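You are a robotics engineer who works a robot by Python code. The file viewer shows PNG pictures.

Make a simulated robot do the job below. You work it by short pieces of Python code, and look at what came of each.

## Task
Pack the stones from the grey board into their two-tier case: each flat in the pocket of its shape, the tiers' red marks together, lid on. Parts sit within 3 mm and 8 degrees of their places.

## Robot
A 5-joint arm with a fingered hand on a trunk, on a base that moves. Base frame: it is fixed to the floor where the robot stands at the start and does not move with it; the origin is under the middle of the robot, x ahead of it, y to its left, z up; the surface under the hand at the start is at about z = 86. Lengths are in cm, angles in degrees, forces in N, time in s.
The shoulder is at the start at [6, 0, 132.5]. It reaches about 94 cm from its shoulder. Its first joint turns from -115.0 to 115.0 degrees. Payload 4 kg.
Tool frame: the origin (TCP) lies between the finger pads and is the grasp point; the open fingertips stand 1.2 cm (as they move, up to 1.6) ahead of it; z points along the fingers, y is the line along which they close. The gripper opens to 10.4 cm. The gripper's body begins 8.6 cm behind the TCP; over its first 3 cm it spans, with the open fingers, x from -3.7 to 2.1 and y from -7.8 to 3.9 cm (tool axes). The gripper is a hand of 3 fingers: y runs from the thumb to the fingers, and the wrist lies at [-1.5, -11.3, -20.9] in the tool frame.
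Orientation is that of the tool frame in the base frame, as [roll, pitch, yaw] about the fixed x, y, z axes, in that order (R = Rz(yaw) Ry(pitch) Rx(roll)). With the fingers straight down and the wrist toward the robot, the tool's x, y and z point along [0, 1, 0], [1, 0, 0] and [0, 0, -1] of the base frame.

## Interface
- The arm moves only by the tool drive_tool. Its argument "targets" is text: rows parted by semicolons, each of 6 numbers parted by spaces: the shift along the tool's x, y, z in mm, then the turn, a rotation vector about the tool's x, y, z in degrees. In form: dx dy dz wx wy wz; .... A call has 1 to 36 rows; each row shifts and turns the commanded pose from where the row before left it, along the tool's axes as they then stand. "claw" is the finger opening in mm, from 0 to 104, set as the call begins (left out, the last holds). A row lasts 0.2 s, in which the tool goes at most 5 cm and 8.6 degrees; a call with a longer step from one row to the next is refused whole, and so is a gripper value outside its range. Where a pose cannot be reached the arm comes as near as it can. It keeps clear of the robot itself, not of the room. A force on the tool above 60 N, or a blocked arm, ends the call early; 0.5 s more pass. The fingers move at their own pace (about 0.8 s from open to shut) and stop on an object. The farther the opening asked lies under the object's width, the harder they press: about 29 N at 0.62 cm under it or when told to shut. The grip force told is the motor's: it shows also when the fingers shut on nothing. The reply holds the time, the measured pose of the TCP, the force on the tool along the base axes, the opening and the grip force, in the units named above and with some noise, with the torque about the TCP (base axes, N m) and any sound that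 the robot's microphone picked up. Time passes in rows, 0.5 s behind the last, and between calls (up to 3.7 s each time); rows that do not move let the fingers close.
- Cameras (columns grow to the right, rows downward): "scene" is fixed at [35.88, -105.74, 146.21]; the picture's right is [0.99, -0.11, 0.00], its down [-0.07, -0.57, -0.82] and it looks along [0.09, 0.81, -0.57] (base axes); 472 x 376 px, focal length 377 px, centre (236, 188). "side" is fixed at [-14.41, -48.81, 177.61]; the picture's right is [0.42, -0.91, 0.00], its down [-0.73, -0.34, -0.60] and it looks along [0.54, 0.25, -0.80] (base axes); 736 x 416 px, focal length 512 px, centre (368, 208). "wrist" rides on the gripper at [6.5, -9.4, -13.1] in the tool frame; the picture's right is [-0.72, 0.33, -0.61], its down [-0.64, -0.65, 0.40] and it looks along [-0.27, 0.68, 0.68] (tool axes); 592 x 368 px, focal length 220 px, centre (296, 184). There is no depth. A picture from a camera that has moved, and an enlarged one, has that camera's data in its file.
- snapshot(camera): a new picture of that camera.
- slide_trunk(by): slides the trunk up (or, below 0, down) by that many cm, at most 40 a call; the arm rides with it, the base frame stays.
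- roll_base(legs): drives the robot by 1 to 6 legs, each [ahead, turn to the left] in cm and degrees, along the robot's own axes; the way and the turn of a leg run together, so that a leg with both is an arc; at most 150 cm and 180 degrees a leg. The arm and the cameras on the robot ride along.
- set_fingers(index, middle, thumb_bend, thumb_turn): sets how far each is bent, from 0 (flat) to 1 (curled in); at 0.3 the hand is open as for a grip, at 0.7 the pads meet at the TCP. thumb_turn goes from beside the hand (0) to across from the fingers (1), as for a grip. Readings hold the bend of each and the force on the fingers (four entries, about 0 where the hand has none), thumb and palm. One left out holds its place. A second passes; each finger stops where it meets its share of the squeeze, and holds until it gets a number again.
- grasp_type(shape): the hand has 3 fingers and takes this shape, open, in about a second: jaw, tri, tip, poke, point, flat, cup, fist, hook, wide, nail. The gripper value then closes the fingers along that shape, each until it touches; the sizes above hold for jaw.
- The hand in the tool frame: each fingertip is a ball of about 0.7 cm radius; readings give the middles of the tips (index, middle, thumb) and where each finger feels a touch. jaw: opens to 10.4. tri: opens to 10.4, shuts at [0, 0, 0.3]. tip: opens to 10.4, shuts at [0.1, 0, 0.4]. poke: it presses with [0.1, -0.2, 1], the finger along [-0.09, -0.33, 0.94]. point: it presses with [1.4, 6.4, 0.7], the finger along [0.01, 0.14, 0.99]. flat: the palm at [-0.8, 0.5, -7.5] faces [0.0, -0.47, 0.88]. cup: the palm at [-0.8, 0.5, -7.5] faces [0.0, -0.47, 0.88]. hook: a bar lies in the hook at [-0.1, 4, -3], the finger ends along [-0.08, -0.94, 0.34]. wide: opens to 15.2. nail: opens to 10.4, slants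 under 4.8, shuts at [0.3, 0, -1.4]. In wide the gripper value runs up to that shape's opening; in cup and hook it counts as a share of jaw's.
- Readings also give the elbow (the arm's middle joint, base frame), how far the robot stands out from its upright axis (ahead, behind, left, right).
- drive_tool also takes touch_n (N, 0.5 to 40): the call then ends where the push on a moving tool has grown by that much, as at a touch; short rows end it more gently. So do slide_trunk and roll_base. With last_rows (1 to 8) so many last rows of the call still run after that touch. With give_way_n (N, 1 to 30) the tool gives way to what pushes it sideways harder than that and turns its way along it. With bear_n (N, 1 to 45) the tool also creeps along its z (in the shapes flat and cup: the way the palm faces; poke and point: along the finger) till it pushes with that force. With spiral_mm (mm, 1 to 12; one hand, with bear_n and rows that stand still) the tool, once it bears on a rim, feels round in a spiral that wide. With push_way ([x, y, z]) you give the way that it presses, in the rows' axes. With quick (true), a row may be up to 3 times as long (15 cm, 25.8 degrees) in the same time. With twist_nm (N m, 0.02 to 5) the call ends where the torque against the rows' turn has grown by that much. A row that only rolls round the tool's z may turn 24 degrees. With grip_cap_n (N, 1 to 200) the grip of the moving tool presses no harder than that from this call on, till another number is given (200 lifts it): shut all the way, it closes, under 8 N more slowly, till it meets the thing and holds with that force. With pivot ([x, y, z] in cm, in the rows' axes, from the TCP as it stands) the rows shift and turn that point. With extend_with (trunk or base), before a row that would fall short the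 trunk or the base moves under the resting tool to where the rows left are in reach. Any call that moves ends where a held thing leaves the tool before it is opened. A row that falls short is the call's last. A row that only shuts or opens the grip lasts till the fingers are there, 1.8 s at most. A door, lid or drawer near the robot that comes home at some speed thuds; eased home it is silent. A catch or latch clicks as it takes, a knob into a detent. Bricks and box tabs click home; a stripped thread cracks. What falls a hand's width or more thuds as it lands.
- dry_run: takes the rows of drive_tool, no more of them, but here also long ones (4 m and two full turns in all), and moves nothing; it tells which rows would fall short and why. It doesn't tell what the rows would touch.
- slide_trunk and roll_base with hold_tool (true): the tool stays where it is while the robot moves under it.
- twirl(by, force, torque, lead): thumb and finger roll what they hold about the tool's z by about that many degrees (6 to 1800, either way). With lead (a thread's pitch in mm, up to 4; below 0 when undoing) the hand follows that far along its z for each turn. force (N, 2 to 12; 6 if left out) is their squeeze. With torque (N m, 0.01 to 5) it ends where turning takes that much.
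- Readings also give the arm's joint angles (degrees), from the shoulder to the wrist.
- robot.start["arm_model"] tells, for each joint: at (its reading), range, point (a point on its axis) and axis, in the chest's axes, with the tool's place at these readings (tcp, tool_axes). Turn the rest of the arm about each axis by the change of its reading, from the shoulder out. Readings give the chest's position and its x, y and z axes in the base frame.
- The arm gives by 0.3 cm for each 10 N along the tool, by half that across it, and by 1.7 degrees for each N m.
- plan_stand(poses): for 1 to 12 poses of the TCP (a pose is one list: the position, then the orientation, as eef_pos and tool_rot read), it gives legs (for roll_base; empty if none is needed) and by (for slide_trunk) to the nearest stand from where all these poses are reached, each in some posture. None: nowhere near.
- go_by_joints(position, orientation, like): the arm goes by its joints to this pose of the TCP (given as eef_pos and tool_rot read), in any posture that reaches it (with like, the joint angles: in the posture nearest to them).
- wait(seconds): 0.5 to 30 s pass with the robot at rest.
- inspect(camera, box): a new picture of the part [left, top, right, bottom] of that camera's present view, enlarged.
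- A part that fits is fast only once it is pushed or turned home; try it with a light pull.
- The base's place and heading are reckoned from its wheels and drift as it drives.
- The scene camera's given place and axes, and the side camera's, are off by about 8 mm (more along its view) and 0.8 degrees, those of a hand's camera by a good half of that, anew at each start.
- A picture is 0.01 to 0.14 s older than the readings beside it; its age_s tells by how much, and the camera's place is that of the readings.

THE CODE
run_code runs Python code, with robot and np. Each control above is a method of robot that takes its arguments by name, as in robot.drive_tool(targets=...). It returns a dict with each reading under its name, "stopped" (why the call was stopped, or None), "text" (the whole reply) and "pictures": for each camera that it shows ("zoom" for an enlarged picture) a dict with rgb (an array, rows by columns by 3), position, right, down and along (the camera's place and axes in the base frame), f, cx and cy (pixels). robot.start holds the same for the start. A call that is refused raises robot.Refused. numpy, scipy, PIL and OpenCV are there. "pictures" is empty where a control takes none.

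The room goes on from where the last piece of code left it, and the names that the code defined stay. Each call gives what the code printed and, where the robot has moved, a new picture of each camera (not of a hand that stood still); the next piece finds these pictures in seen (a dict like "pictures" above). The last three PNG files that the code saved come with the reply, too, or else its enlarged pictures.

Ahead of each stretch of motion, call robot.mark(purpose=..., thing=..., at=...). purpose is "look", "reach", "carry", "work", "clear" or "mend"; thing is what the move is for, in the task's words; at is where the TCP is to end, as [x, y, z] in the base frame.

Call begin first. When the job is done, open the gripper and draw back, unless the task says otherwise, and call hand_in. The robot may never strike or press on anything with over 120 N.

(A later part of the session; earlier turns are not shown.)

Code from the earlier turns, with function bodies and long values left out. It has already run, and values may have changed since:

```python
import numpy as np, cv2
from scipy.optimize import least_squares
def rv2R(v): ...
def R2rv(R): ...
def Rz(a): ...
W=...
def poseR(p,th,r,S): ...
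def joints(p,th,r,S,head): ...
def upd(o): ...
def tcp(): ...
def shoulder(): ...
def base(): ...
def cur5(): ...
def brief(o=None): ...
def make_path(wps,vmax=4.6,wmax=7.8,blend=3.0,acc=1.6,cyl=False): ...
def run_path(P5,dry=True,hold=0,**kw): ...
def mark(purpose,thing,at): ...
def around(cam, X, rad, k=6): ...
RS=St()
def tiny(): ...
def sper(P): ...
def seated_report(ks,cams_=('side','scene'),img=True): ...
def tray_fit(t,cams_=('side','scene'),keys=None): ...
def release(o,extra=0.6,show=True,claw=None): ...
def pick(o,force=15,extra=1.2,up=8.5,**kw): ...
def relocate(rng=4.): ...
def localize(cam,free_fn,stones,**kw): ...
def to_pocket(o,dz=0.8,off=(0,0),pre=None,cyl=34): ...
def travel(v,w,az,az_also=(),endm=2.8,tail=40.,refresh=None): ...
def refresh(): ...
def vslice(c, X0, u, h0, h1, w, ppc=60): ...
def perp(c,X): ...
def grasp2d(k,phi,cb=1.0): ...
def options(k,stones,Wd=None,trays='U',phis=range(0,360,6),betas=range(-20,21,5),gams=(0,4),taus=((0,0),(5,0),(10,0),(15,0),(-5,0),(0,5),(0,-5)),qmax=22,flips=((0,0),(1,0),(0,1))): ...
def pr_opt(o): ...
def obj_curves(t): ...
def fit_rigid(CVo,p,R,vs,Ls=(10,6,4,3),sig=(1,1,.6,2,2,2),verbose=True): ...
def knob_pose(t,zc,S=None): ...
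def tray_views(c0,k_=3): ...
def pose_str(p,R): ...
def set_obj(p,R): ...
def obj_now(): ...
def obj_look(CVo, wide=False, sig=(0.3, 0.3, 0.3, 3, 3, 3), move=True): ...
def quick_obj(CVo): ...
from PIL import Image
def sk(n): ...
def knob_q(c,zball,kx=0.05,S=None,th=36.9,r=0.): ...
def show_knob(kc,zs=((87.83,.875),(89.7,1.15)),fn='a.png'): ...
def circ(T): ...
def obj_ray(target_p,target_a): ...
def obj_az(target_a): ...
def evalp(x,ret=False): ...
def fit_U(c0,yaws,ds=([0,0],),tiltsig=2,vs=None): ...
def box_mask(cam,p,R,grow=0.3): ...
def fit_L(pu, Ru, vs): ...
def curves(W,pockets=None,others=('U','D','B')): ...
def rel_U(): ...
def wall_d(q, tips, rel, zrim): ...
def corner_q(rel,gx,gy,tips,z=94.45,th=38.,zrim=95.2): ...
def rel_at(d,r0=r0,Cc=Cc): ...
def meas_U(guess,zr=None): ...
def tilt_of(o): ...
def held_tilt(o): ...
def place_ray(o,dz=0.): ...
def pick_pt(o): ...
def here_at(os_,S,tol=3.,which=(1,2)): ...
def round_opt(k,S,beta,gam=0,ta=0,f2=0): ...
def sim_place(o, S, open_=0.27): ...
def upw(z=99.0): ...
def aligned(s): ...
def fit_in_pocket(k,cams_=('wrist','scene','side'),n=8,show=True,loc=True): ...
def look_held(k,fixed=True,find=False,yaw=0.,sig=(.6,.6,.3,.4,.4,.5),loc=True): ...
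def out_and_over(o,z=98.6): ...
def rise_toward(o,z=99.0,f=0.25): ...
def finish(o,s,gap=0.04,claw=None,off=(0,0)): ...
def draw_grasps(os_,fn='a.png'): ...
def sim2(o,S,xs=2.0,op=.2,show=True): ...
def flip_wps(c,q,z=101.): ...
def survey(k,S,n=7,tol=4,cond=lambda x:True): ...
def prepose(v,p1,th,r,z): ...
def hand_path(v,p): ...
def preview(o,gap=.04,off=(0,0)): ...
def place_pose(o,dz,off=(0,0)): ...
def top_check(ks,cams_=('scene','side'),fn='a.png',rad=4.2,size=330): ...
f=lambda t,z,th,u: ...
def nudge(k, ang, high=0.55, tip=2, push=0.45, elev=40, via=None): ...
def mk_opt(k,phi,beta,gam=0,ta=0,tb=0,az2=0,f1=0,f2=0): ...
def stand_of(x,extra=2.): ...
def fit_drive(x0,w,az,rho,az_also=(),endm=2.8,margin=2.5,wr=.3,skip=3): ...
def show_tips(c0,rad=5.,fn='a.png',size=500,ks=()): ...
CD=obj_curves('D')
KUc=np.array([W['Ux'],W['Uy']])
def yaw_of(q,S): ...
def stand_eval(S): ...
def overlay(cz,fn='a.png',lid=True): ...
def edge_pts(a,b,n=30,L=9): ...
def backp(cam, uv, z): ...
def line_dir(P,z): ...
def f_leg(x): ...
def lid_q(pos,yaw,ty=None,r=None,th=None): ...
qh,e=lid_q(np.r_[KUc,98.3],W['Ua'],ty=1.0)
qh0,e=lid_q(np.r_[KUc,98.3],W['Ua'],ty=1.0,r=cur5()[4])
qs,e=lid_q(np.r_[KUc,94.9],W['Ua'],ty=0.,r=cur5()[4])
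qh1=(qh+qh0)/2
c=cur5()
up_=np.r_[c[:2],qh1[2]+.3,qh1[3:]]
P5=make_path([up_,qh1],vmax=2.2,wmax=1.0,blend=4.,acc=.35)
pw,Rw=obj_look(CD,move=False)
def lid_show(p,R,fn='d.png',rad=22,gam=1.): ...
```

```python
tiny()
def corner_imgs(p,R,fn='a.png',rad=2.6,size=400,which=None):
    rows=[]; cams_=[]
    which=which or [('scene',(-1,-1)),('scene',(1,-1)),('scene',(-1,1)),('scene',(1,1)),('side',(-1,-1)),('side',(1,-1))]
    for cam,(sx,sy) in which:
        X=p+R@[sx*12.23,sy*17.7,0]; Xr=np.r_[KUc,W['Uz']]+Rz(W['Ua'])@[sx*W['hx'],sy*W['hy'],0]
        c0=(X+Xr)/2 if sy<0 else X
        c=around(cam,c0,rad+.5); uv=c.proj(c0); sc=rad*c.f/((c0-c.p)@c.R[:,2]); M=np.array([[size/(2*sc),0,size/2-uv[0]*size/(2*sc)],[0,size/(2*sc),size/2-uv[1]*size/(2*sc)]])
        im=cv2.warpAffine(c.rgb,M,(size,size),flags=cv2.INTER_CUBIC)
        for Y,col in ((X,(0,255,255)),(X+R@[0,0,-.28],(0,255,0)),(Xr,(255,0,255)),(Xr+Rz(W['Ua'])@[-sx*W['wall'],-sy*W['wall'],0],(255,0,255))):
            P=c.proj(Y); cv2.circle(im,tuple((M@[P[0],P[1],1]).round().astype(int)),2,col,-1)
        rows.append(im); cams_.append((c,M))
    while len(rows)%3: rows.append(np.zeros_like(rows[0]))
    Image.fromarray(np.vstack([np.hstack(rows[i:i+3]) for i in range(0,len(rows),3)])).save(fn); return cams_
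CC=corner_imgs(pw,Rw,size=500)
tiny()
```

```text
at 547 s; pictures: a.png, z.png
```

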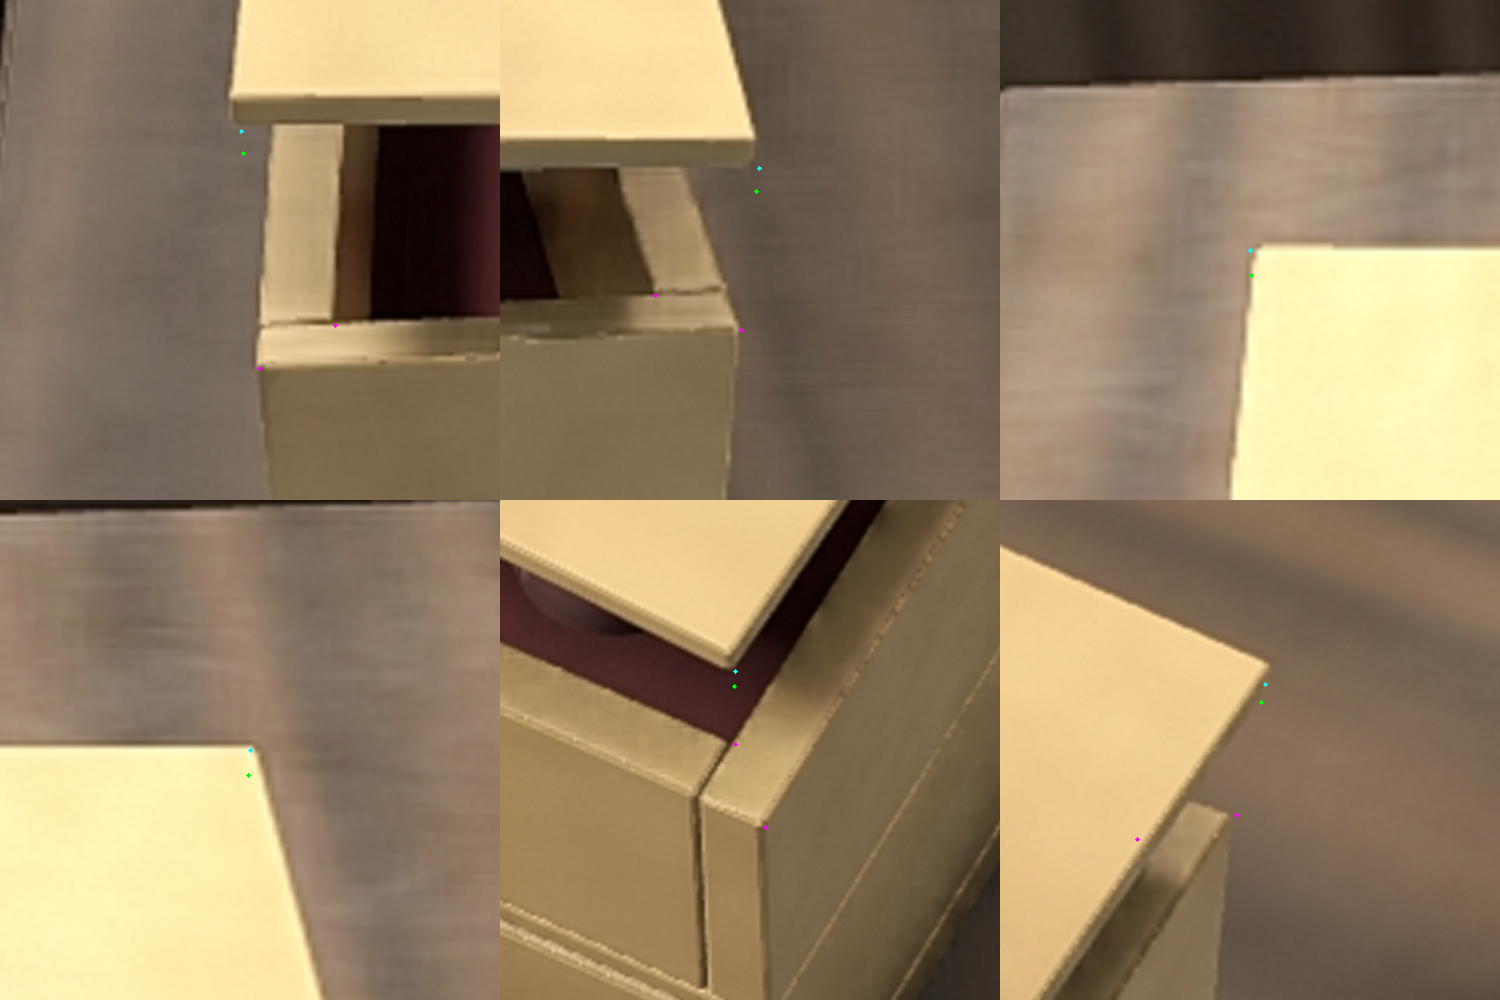

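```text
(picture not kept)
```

```python
tiny()
WH=[('scene',(-1,-1)),('scene',(1,-1)),('scene',(-1,1)),('scene',(1,1)),('side',(-1,-1)),('side',(1,-1))]
def fit_corners(CC,obs,p,R,free=True):
    off={'scene':np.array([2,2]),'side':np.array([4,1])}
    def f(x):
        Q=rv2R(x[3:6])@R; e=[]
        for i,zz,uv in obs:
            c,M=CC[i]; cam,(sx,sy)=WH[i]; P=c.proj(p+x[:3]+Q@[sx*x[6],sy*x[7],-x[8]*zz]); e+=list((M@[P[0],P[1],1]-np.array(uv)-off[cam])/2.5)
        return np.r_[e,(x[6:8]-[12.23,17.7])/(.08 if free else .005),(x[8]-.3)/.1]
    so=least_squares(f,np.r_[np.zeros(6),12.23,17.7,.3]); x=so.x; sd_=np.sqrt(np.diag(np.linalg.inv(so.jac.T@so.jac)))
    print('size',x[6:].round(2),'rms',np.sqrt(np.mean(so.fun**2)).round(2),'sd',sd_[:6].round(2)); return p+x[:3],rv2R(x[3:6])@R
obs=[(0,0,(232,95)),(0,1,(233,122)),(1,0,(255,139)),(1,1,(252,165)),(2,0,(257,245)),(3,0,(255,244)),(4,0,(228,152)),(4,1,(229,170)),(5,0,(271,165))]
for fr_ in (True,False):
    pl,Rl=fit_corners(CC,obs,pw,Rw,fr_); print(pose_str(pl,Rl),'rel',(pl[:2]-KUc).round(2))
print(pose_str(*obj_now()))
tiny()
```

```text
size [12.22 17.71  0.32] rms 0.33 sd [0.01 0.07 0.03 0.1  0.06 0.03]
p [46.02 -7.55 98.43] tilt [3.28 1.27] yaw-to-lower -1.39 rel [ 0.41 -0.04]
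size [12.23 17.7   0.32] rms 0.45 sd [0.01 0.02 0.02 0.04 0.05 0.03]
p [46.02 -7.56 98.43] tilt [3.31 1.29] yaw-to-lower -1.38 rel [ 0.41 -0.05]
p [45.35 -7.67 98.6 ] tilt [3.46 1.18] yaw-to-lower -1.58
at 547 s; pictures: z.png
```

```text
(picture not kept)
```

```python
tiny()
def sync(pl,Rl):
    p0,R0=obj_now(); RS.et=RS.et+(pl-p0); pt,Rt=tcp(); RS.obj=dict(p=Rt.T@(pl-pt),R=Rt.T@Rl)
sync(pl,Rl); print(shoulder(),cur5())
PLG=np.array([[sx*11.3,sy*16.77,-.92] for sx,sy in ((1,-1),(-1,-1),(1,1),(-1,1))])
def plug_rel(p,R):
    X=(PLG@R.T+p-np.r_[KUc,W['Uz']])@Rz(W['Ua']); return X-PLG*[1,1,0]
print(plug_rel(pl,Rl).round(2))
def q_for(corner_off,ty):
    pos=np.r_[KUc,96.]
    for _ in range(3):
        q_,e=lid_q(pos,W['Ua'],ty=ty); Rl_=rv2R(e)@Rz(W['Ua']); d=np.array(corner_off)-plug_rel(pos,Rl_)[0]; pos=pos+Rz(W['Ua'])@d
    q_,e=lid_q(pos,W['Ua'],ty=ty); return q_,pos,rv2R(e)@Rz(W['Ua']),e
q1,p1,R1,e=q_for([-.35,.45,-.2],1.5); print(q1.round(2),p1.round(2),e.round(2)); print(plug_rel(p1,R1).round(2))
c=cur5(); mid=q1.copy(); mid[2]=q1[2]+.9
P5=make_path([mid,q1],vmax=.5,wmax=.5,blend=.5,acc=.2); print(P5.round(2))
mark('carry','lid',qs)
r=run_path(P5,hold=1,touch_n=4); brief(); print(RS.tips.tolist(),circ(RS.tips))
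quick_obj(CD); pw,Rw=obj_now()
CC=corner_imgs(pw,Rw,size=500)
tiny()
```

```text
[  3.89 -19.51 119.85] [46.15 -7.36 99.92 40.3  -0.4 ]
[[-0.03 -0.21  1.64]
 [-0.02  0.32  2.22]
 [ 0.81 -0.28  3.53]
 [ 0.82  0.26  4.11]]
[45.44 -6.9  97.9  39.95 -1.12] [45.32 -7.12 96.41] [2.6 1.5 0. ]
[[-0.35  0.45 -0.2 ]
 [-0.34  0.44  0.43]
 [-0.33  0.42  1.28]
 [-0.32  0.4   1.91]]
[[46.09 -7.33 99.83 40.27 -0.46]
 [45.96 -7.24 99.63 40.21 -0.59]
 [45.77 -7.12 99.33 40.12 -0.78]
 [45.58 -6.99 99.02 40.02 -0.98]
 [45.45 -6.9  98.65 39.96 -1.11]
 [45.44 -6.9  98.23 39.95 -1.12]
 [45.44 -6.9  97.98 39.95 -1.12]
 [45.44 -6.9  97.9  39.95 -1.12]]
t 548.6 stop: None | tcp [45.47 -6.78 97.78] th,r [40. -1.] yaw_y 16.0 F [0.3, -0.8, -5.4] w 1.04 grip 13.8 ff [10.2, 5.6, 0.1, 0.0, 11.4, 0.1] base [ -1.4 -22.3  27.7] Sz 119.9
[[0.71, 0.85, 0.4], [-1.17, 0.87, 0.38], [0.08, -1.46, 0.15]] [-0.24 -0.13  1.37]
t 548.6 p [45.51 -6.95 96.29] tilt [2.78 1.58] yaw-to-lower -0.07 42 [10.2, 5.6, 0.1, 0.0, 11.4, 0.1] [ 0.71 -1.17  0.08]
at 549 s; pictures: scene, wrist, side, a.png, z.png
```

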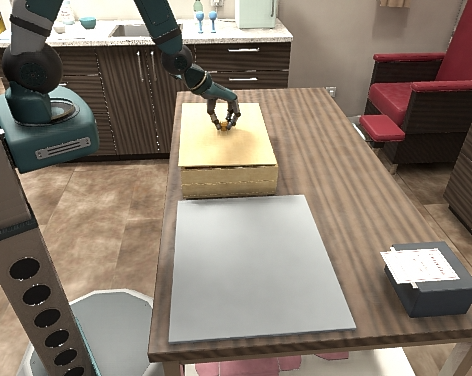

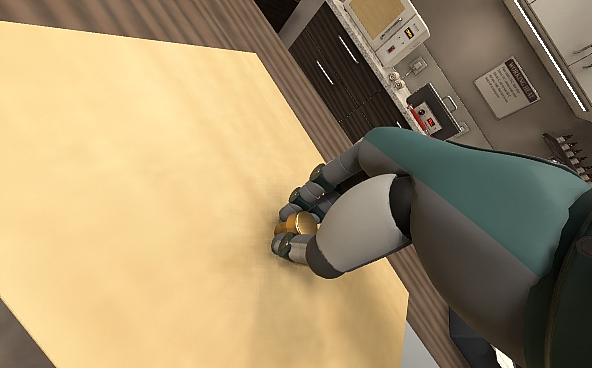

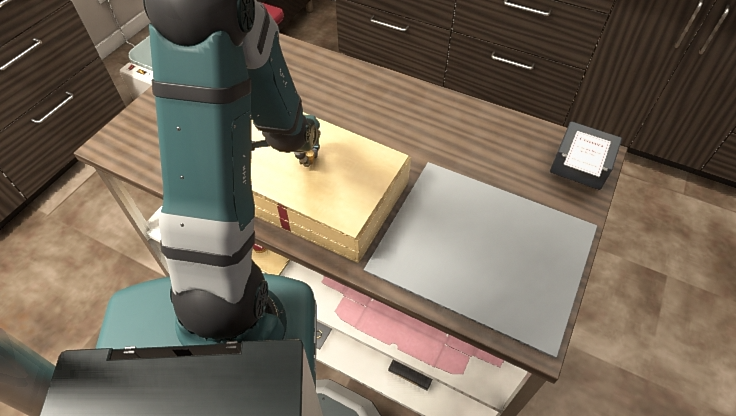

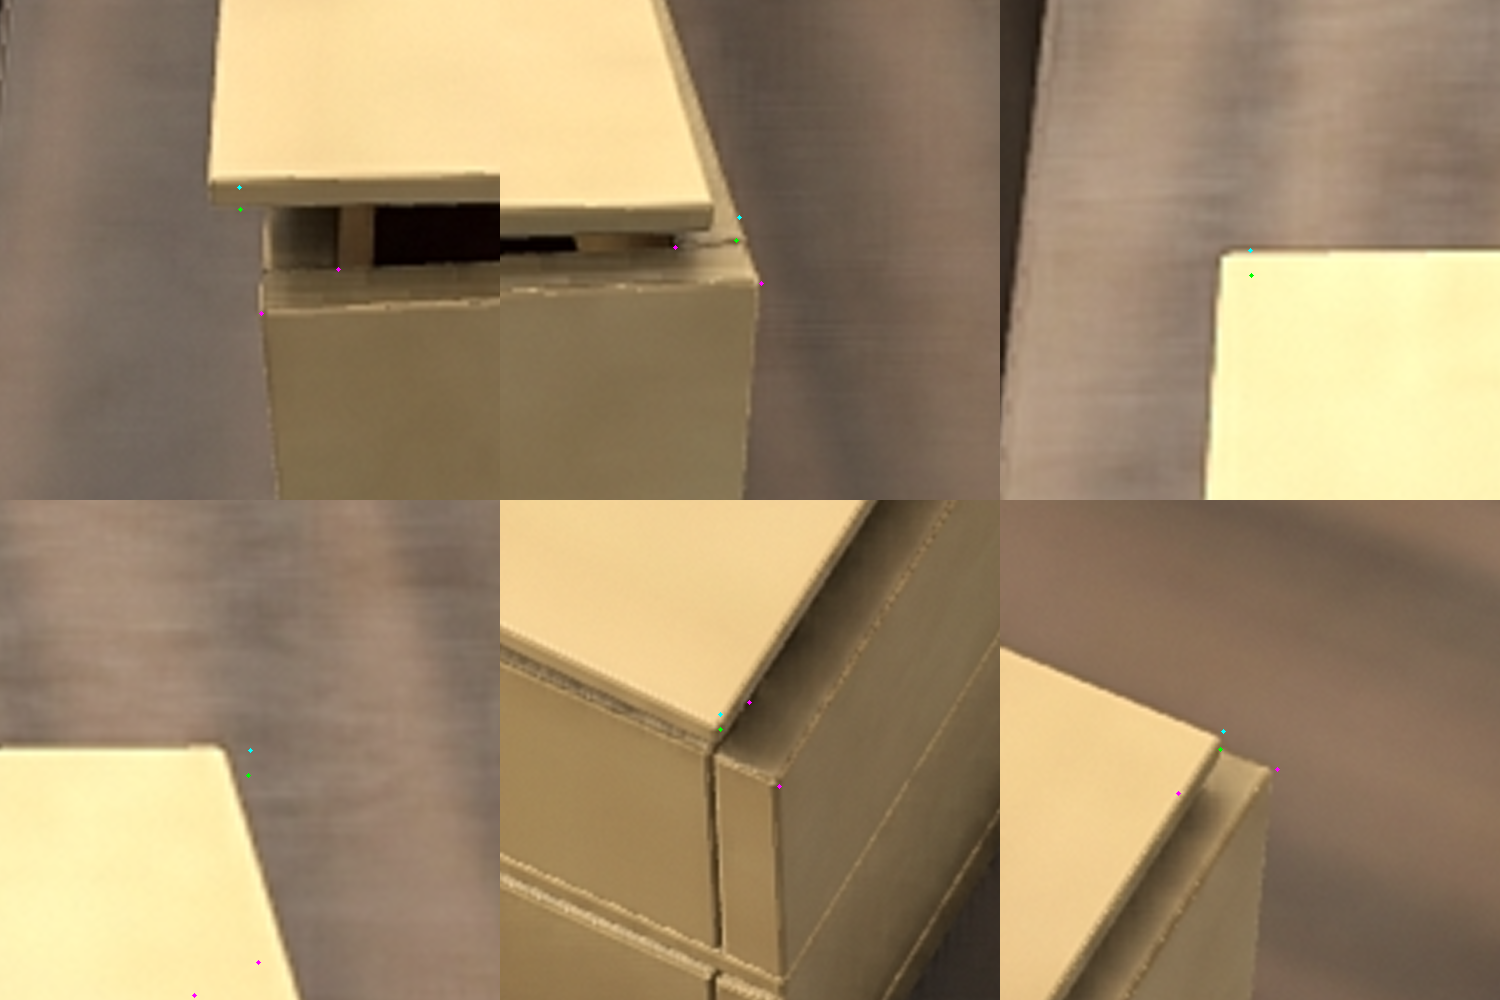

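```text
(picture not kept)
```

```python
tiny()
obs=[(0,0,(209,179)),(0,1,(210,205)),(1,0,(214,205)),(1,1,(211,229)),(2,0,(222,253)),(3,0,(224,245)),(4,0,(214,229)),(4,1,(215,246)),(5,0,(222,237))]
for fr_ in (True,False):
    pl,Rl=fit_corners(CC,obs,pw,Rw,fr_); print(pose_str(pl,Rl),'rel',(pl[:2]-KUc).round(2))
print(plug_rel(pl,Rl).round(2))
tiny()
```

```text
size [12.22 17.7   0.31] rms 0.2 sd [0.01 0.06 0.03 0.1  0.06 0.03]
p [45.23 -7.08 96.42] tilt [2.53 1.4 ] yaw-to-lower -0.09 rel [-0.38  0.44]
size [12.23 17.7   0.31] rms 0.23 sd [0.01 0.02 0.02 0.04 0.05 0.03]
p [45.23 -7.08 96.42] tilt [2.53 1.41] yaw-to-lower -0.08 rel [-0.38  0.44]
[[-0.46  0.46 -0.16]
 [-0.45  0.49  0.44]
 [-0.38  0.43  1.29]
 [-0.38  0.46  1.88]]
at 549 s; pictures: z.png
```

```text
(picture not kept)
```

```python
tiny()
sync(pl,Rl)
qA,pA,RA,e=q_for([.06,-.06,-.3],1.4); print(qA.round(2),pA.round(2),e.round(2)); print(plug_rel(pA,RA).round(2))
qB,pB,RB,e=q_for([.05,-.06,-.52],.6); print(qB.round(2),pB.round(2),e.round(2)); print(plug_rel(pB,RB).round(2))
P5=make_path([qA,qB],vmax=.25,wmax=.4,blend=.15,acc=.15); print(P5.round(2))
mark('carry','lid',qs)
r=run_path(P5,hold=2,touch_n=5); brief(); print(RS.tips.tolist(),circ(RS.tips))
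quick_obj(CD); pw,Rw=obj_now()
CC=corner_imgs(pw,Rw,size=500)
tiny()
```

```text
[45.66 -7.42 97.49 39.78 -2.14] [45.7  -7.61 96.  ] [1.63 1.4  0.  ]
[[ 0.06 -0.06 -0.3 ]
 [ 0.07 -0.07  0.28]
 [ 0.07 -0.07  0.62]
 [ 0.08 -0.08  1.19]]
[45.61 -7.42 97.18 40.61 -2.12] [45.67 -7.62 95.7 ] [1.85 0.6  0.  ]
[[ 0.05 -0.06 -0.52]
 [ 0.05 -0.06 -0.25]
 [ 0.06 -0.08  0.54]
 [ 0.06 -0.08  0.81]]
[[45.25 -6.96 97.85 39.98 -1.17]
 [45.38 -7.11 97.73 39.91 -1.49]
 [45.51 -7.26 97.61 39.85 -1.8 ]
 [45.64 -7.4  97.49 39.8  -2.12]
 [45.63 -7.42 97.35 40.16 -2.13]
 [45.61 -7.42 97.22 40.5  -2.13]
 [45.61 -7.42 97.18 40.61 -2.12]]
t 550.8 stop: None | tcp [45.58 -7.37 97.23] th,r [40.3 -2. ] yaw_y 16.0 F [-0.1, -0.1, -5.3] w 1.04 grip 14.0 ff [10.0, 5.5, 0.0, 0.0, 11.6, 0.0] base [ -1.7 -22.4  27.7] Sz 119.9
[[0.71, 0.85, 0.4], [-1.06, 0.91, 0.39], [0.08, -1.46, 0.15]] [-0.21 -0.14  1.35]
t 550.8 p [45.64 -7.59 95.75] tilt [1.61 0.8 ] yaw-to-lower -0.19 43 [10.0, 5.5, 0.0, 0.0, 11.6, 0.0] [ 0.71 -1.06  0.08]
at 551 s; pictures: scene, wrist, side, a.png, z.png
```

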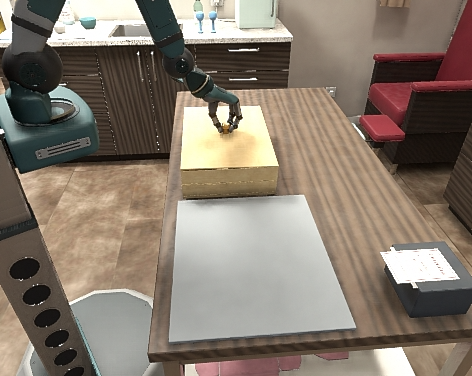

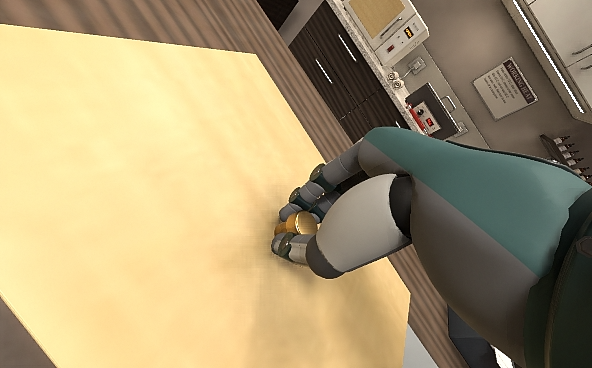

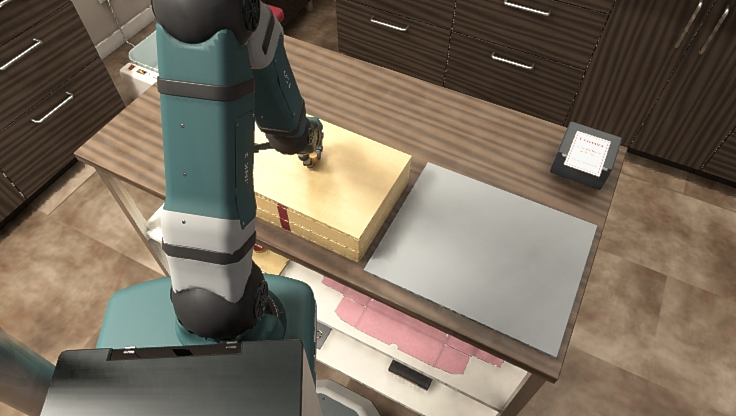

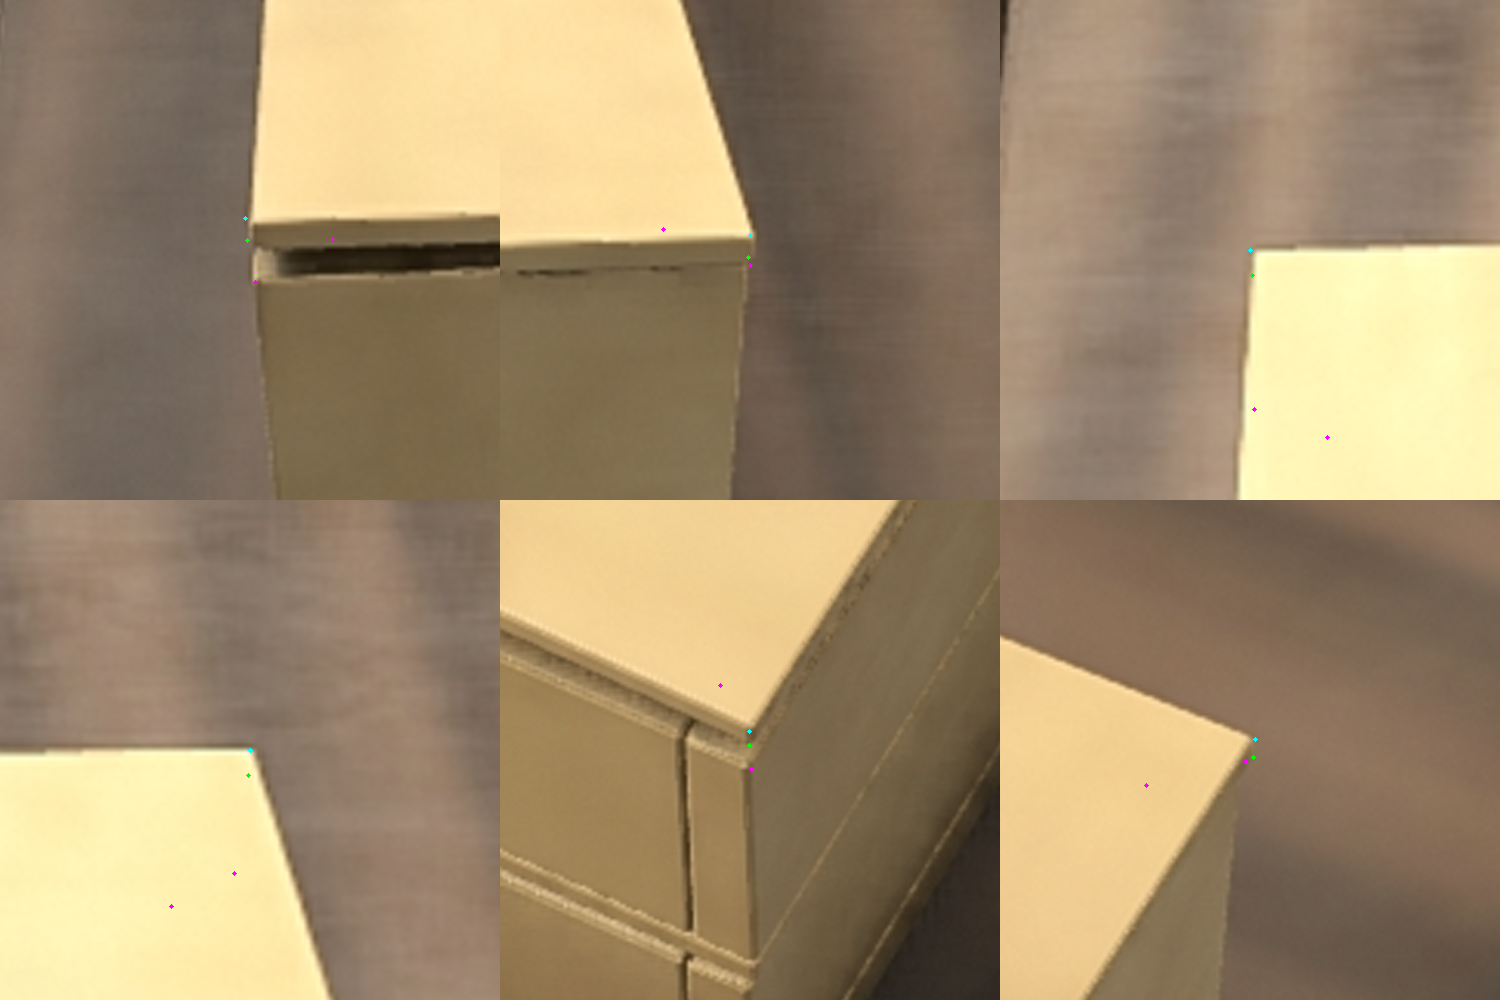

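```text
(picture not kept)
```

```python
tiny()
obs=[(0,0,(251,222)),(0,1,(253,248)),(1,0,(255,235)),(1,1,(252,260)),(2,0,(254,248)),(3,0,(254,248)),(4,0,(250,228)),(4,1,(251,246)),(5,0,(254,238))]
pl,Rl=fit_corners(CC,obs,pw,Rw,False); print(pose_str(pl,Rl),'rel',(pl[:2]-KUc).round(2)); pr_=plug_rel(pl,Rl); print(pr_.round(2))
assert np.abs(pr_[:,:2]).max()<.2
sync(pl,Rl); c=cur5()
qC=c.copy(); qC[2]-=(pl[2]-94.95)+.3; qC[:2]+=-(pl[:2]-KUc)*.6; qC[3]+=.6; print((qC-c).round(2))
P5=make_path([qC],vmax=.18,wmax=.4,acc=.1); print(len(P5))
mark('carry','lid',qC)
r=run_path(P5,hold=2,touch_n=9); brief(); print(RS.tips.tolist(),circ(RS.tips)); print(r['text'])
quick_obj(CD); pw,Rw=obj_now()
CC=corner_imgs(np.r_[KUc,94.95],Rz(W['Ua']),size=500); pw,Rw=np.r_[KUc,94.95],Rz(W['Ua'])
tiny()
```

```text
size [12.23 17.7   0.31] rms 0.35 sd [0.01 0.02 0.02 0.04 0.05 0.03]
p [45.7  -7.6  95.72] tilt [1.71 0.73] yaw-to-lower -0.17 rel [ 0.09 -0.09]
[[ 0.02 -0.08 -0.48]
 [ 0.02 -0.02 -0.16]
 [ 0.14 -0.1   0.5 ]
 [ 0.14 -0.03  0.82]]
[-0.05  0.05 -1.07  0.6   0.  ]
8
t 553.1 stop: stopped in row 9: the force on the tool changed by as much as was asked; the commanded pose now lies on the row's line, as far along as the tool got | tcp [45.69 -7.45 96.52] th,r [40.9 -2.2] yaw_y 16.0 F [0.8, 4.6, -3.5] w 1.04 grip 14.6 ff [12.2, 5.6, 0.0, 0.1, 12.2, 0.0] base [ -1.6 -22.4  27.7] Sz 119.9
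[[0.71, 0.85, 0.4], [-1.13, 0.93, 0.32], [0.08, -1.46, 0.15]] [-0.25 -0.13  1.37]
time_s: 553.1
eef_pos: [42.55, -19.89, 96.44]
tool_rot: [176.1, 1.6, 96.1]
contact_force: [0.8, 4.6, -3.5]
moment: [0.01, 0.03, -0.01]
gripper_width: 1.04
grip_force: 14.6
shape: jaw
bend: [0.7, 0.69, 0.63, 1.0]
finger forces: [12.2, 5.6, 0.0, 0.1, 12.2, 0.0]
fingertips: [[0.71, 0.85, 0.4], [-1.13, 0.93, 0.32], [0.08, -1.46, 0.15]]
touch: [[0.43, 0.67, 0.05], [-0.78, 0.56, 0.31], [-0.01, -1.13, -0.01]]
joint angles: [13.2, 23.9, 0.0, 139.1, 0.0, -23.9, -2.2]
elbow: [16.06, -23.39, 149.55]
joints allow a turn about the tool's z of: [0.0, 0.0]
trunk travel left (down, up): [-71.2, 27.8]
robot x, y, heading: [-6.53, -26.56, 17.6]
stands out: [53.6, 28.6, 32.6, 32.6]
chest position: [-6.64, -26.5, 119.86]
chest axes: [[0.952, 0.3061, -0.0005], [-0.3061, 0.952, -0.0005], [0.0003, 0.0006, 1.0]]
stopped in row 9: the force on the tool changed by as much as was asked; the commanded pose now lies on the row's line, as far along as the tool got
t 553.1 p [45.72 -7.68 95.06] tilt [-0.16 -0.02] yaw-to-lower -0.27 43 [12.2, 5.6, 0.0, 0.1, 12.2, 0.0] [ 0.71 -1.13  0.08]
at 553 s; pictures: scene, wrist, side, a.png, z.png
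```

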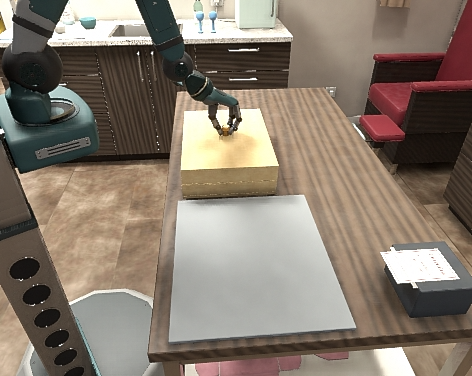

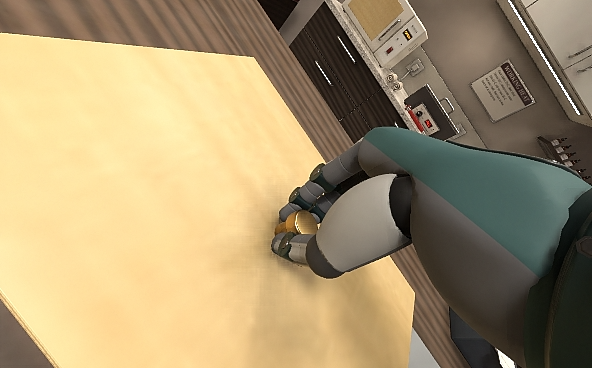

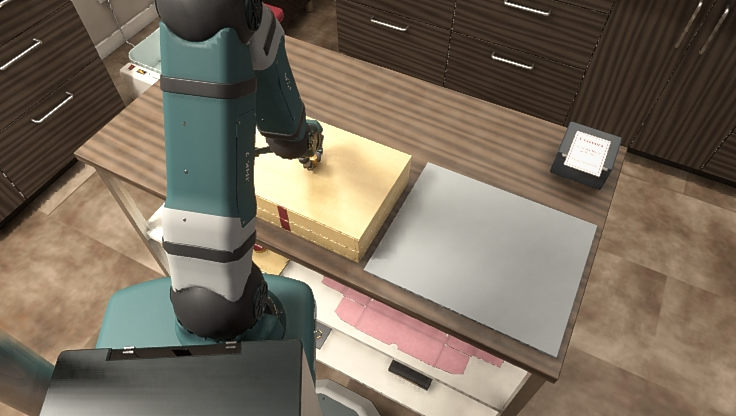

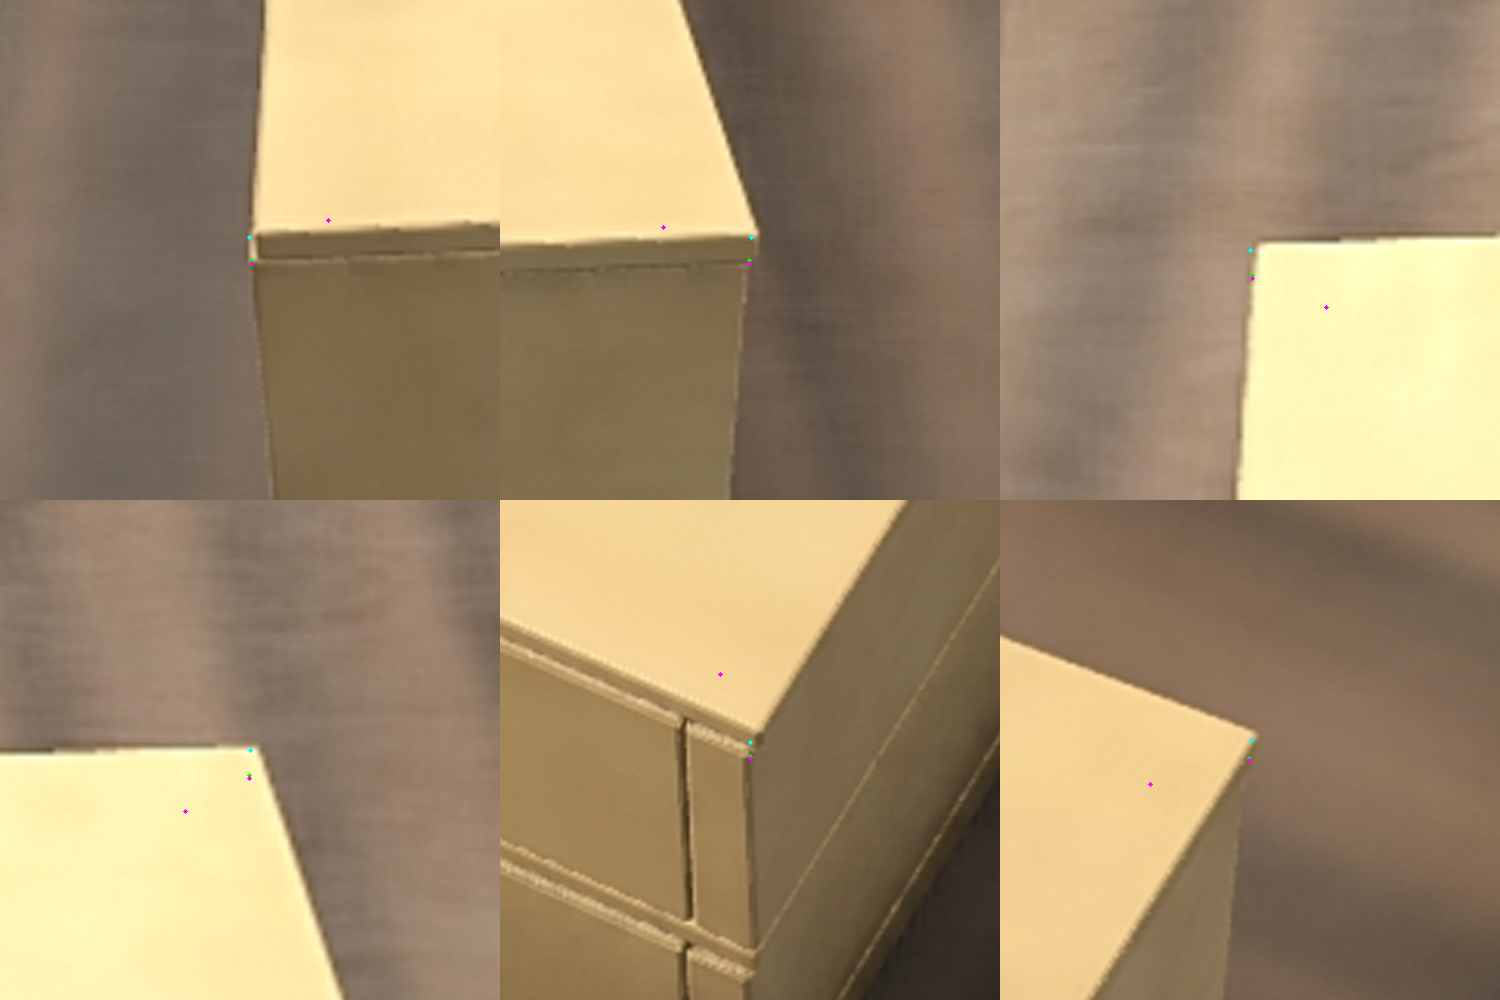

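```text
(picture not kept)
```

```python
tiny()
c=cur5(); qD=c+[-.06,.10,-.28,0,0]
P5=make_path([qD],vmax=.12,wmax=.4,acc=.1); print(len(P5))
mark('work','lid',qD)
r=run_path(P5,hold=3,touch_n=16); brief(); print(RS.tips.tolist(),circ(RS.tips),[ (k_,v_) for k_,v_ in r.items() if 'mean' in k_ or 'sound' in k_])
quick_obj(CD)
CC=corner_imgs(np.r_[KUc,94.95],Rz(W['Ua']),size=500)
tiny()
```

```text
4
t 554.6 stop: None | tcp [45.66 -7.43 96.48] th,r [40.9 -2.3] yaw_y 16.2 F [2.4, 0.4, 2.8] w 1.04 grip 14.1 ff [10.6, 7.3, 0.0, 0.0, 11.4, 0.0] base [ -1.7 -22.4  27.7] Sz 119.9
[[0.71, 0.85, 0.4], [-1.21, 0.89, 0.29], [-0.04, -1.5, 0.18]] [-0.27 -0.13  1.39] [('mean force', [1.66, 0.31, 2.44])]
t 554.6 p [45.7  -7.65 95.04] tilt [-0.23 -0.12] yaw-to-lower -0.21 43 [10.6, 7.3, 0.0, 0.0, 11.4, 0.0] [ 0.71 -1.21 -0.04]
at 555 s; pictures: scene, wrist, side, a.png, z.png
```

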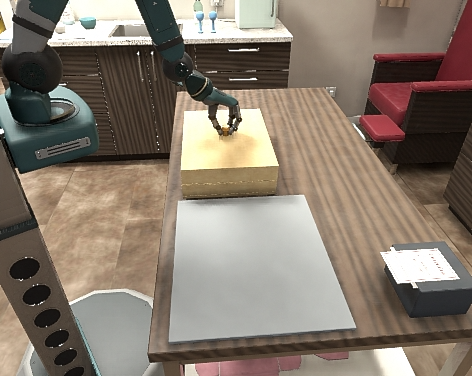

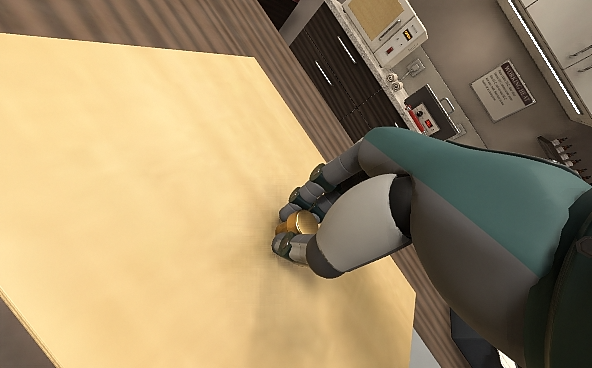

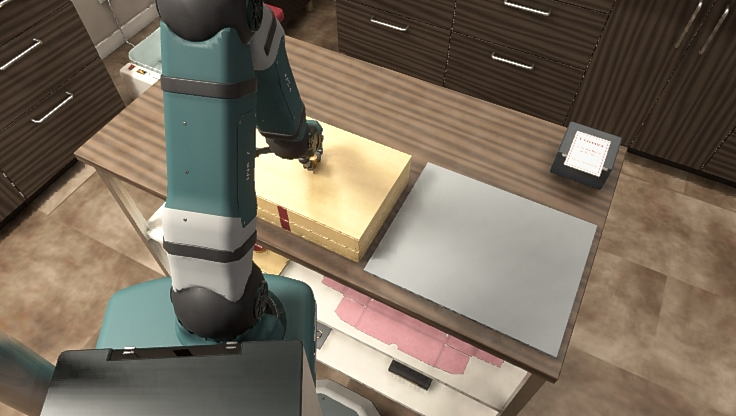

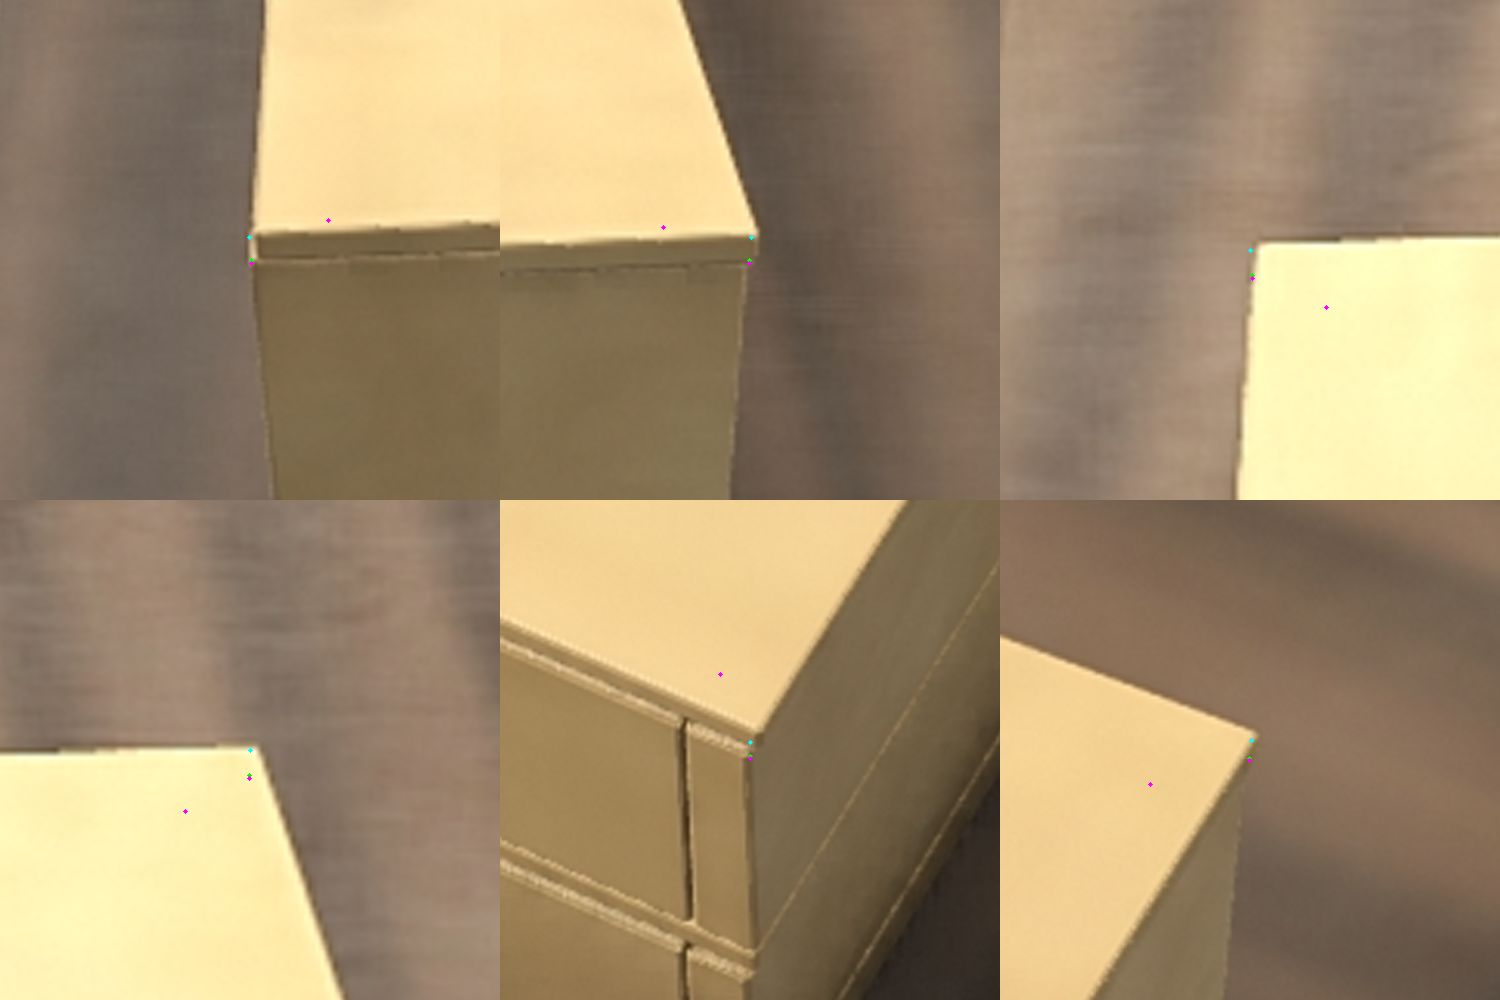

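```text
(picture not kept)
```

```python
tiny()
obs=[(0,0,(257,232)),(0,1,(259,258)),(1,0,(259,232)),(1,1,(256,258)),(2,0,(258,241)),(3,0,(259,244)),(4,0,(261,229)),(4,1,(262,247)),(5,0,(258,233))]
pl,Rl=fit_corners(CC,obs,np.r_[KUc,94.95],Rz(W['Ua']),False); print(pose_str(pl,Rl),'rel U',(pl[:2]-KUc).round(2),'rel L',(pl[:2]-[W['Lx'],W['Ly']]).round(2))
ims=[]
for cam,(sx,sy) in (('scene',(-1,-1)),('scene',(1,-1)),('side',(-1,-1))):
    X=np.r_[KUc,92.]+Rz(W['Ua'])@[sx*W['hx'],sy*W['hy'],0]; c=around(cam,X,4.); uv=c.proj(X); sc=3.6*c.f/((X-c.p)@c.R[:,2]); size=600
    M=np.array([[size/(2*sc),0,size/2-uv[0]*size/(2*sc)],[0,size/(2*sc),size/2-uv[1]*size/(2*sc)]]); ims.append(cv2.warpAffine(c.rgb,M,(size,size),flags=cv2.INTER_CUBIC))
Image.fromarray(np.hstack(ims)).save('a.png')
tiny()
```

```text
size [12.23 17.7   0.31] rms 0.59 sd [0.01 0.02 0.02 0.04 0.05 0.03]
p [45.71 -7.62 95.05] tilt [0.02 0.07] yaw-to-lower 0.03 rel U [ 0.1 -0.1] rel L [ 0.18 -0.18]
at 555 s; pictures: a.png, z.png
```

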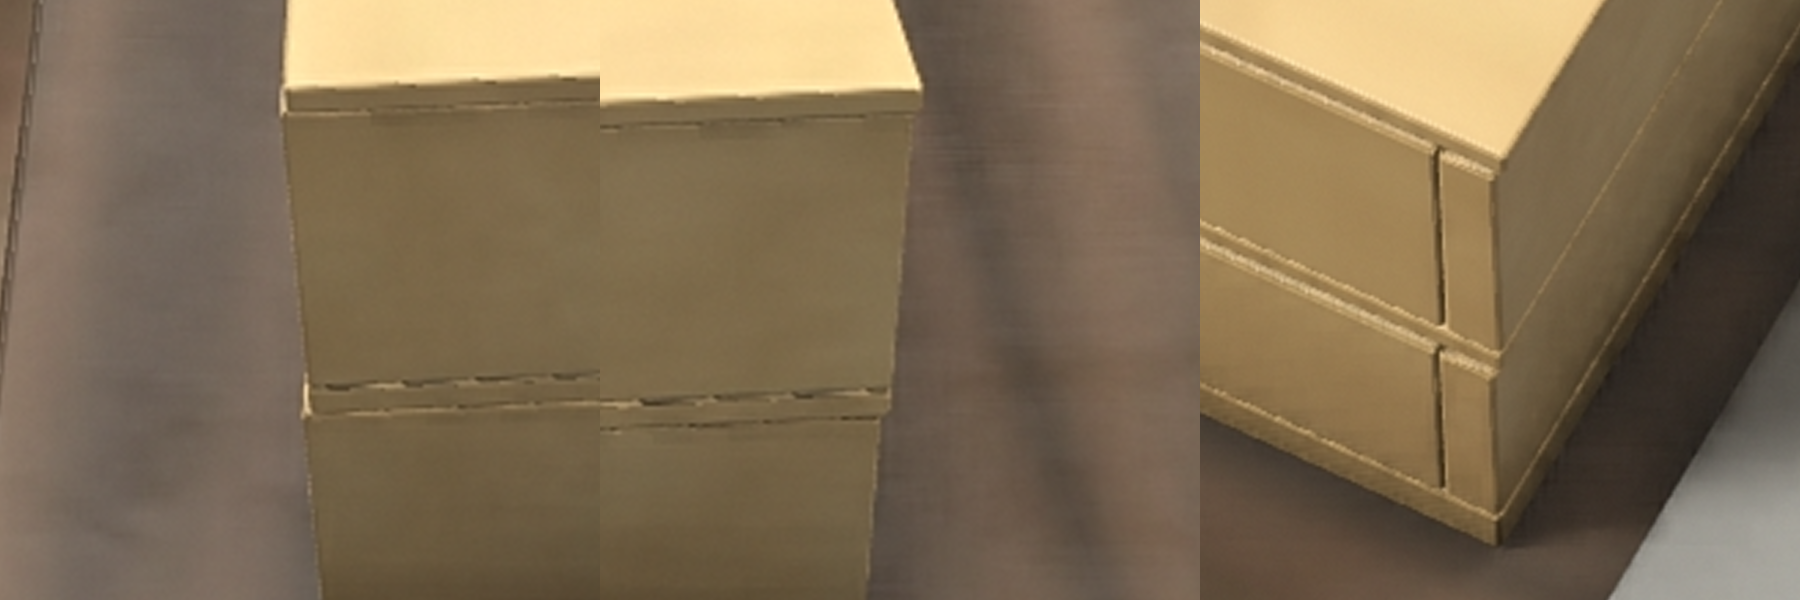

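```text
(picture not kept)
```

```python
tiny()
def shift_w(dw,n=3,hold=2,**kw):
    R=tcp()[1]; d=R.T@np.array(dw,float)*10/n
    # keep the arm's own yaw for the sideways part
    c=cur5(); S=shoulder(); q=c+np.r_[dw,0,0]; R0=poseR(c[:3],c[3],c[4],S)[0]; R1=poseR(q[:3],q[3],q[4],S)[0]; w=R2rv(R0.T@R1)/n
    return upd(robot.drive_tool(targets='; '.join([' '.join('%.3f'%v for v in np.r_[d,w])]*n+['0 0 0 0 0 0']*hold),**kw))
mark('work','lid',cur5()+[-.12,.16,.1,0,0])
r=shift_w([-.10,.16,.10],hold=3); brief(); print(r.get('mean force'),RS.tips.tolist())
CC=corner_imgs(np.r_[KUc,94.95],Rz(W['Ua']),size=500)
tiny()
```

```text
t 555.9 stop: None | tcp [45.41 -7.4  96.41] th,r [40.8 -2.1] yaw_y 16.2 F [1.4, -1.8, 0.0] w 1.04 grip 14.1 ff [9.9, 7.6, 0.1, 0.0, 11.5, 0.0] base [ -1.7 -22.4  27.7] Sz 119.9
[1.61, -1.0, 0.9] [[0.6, 0.8, 0.43], [-1.21, 0.89, 0.29], [-0.04, -1.5, 0.18]]
at 556 s; pictures: scene, wrist, side, a.png, z.png
```

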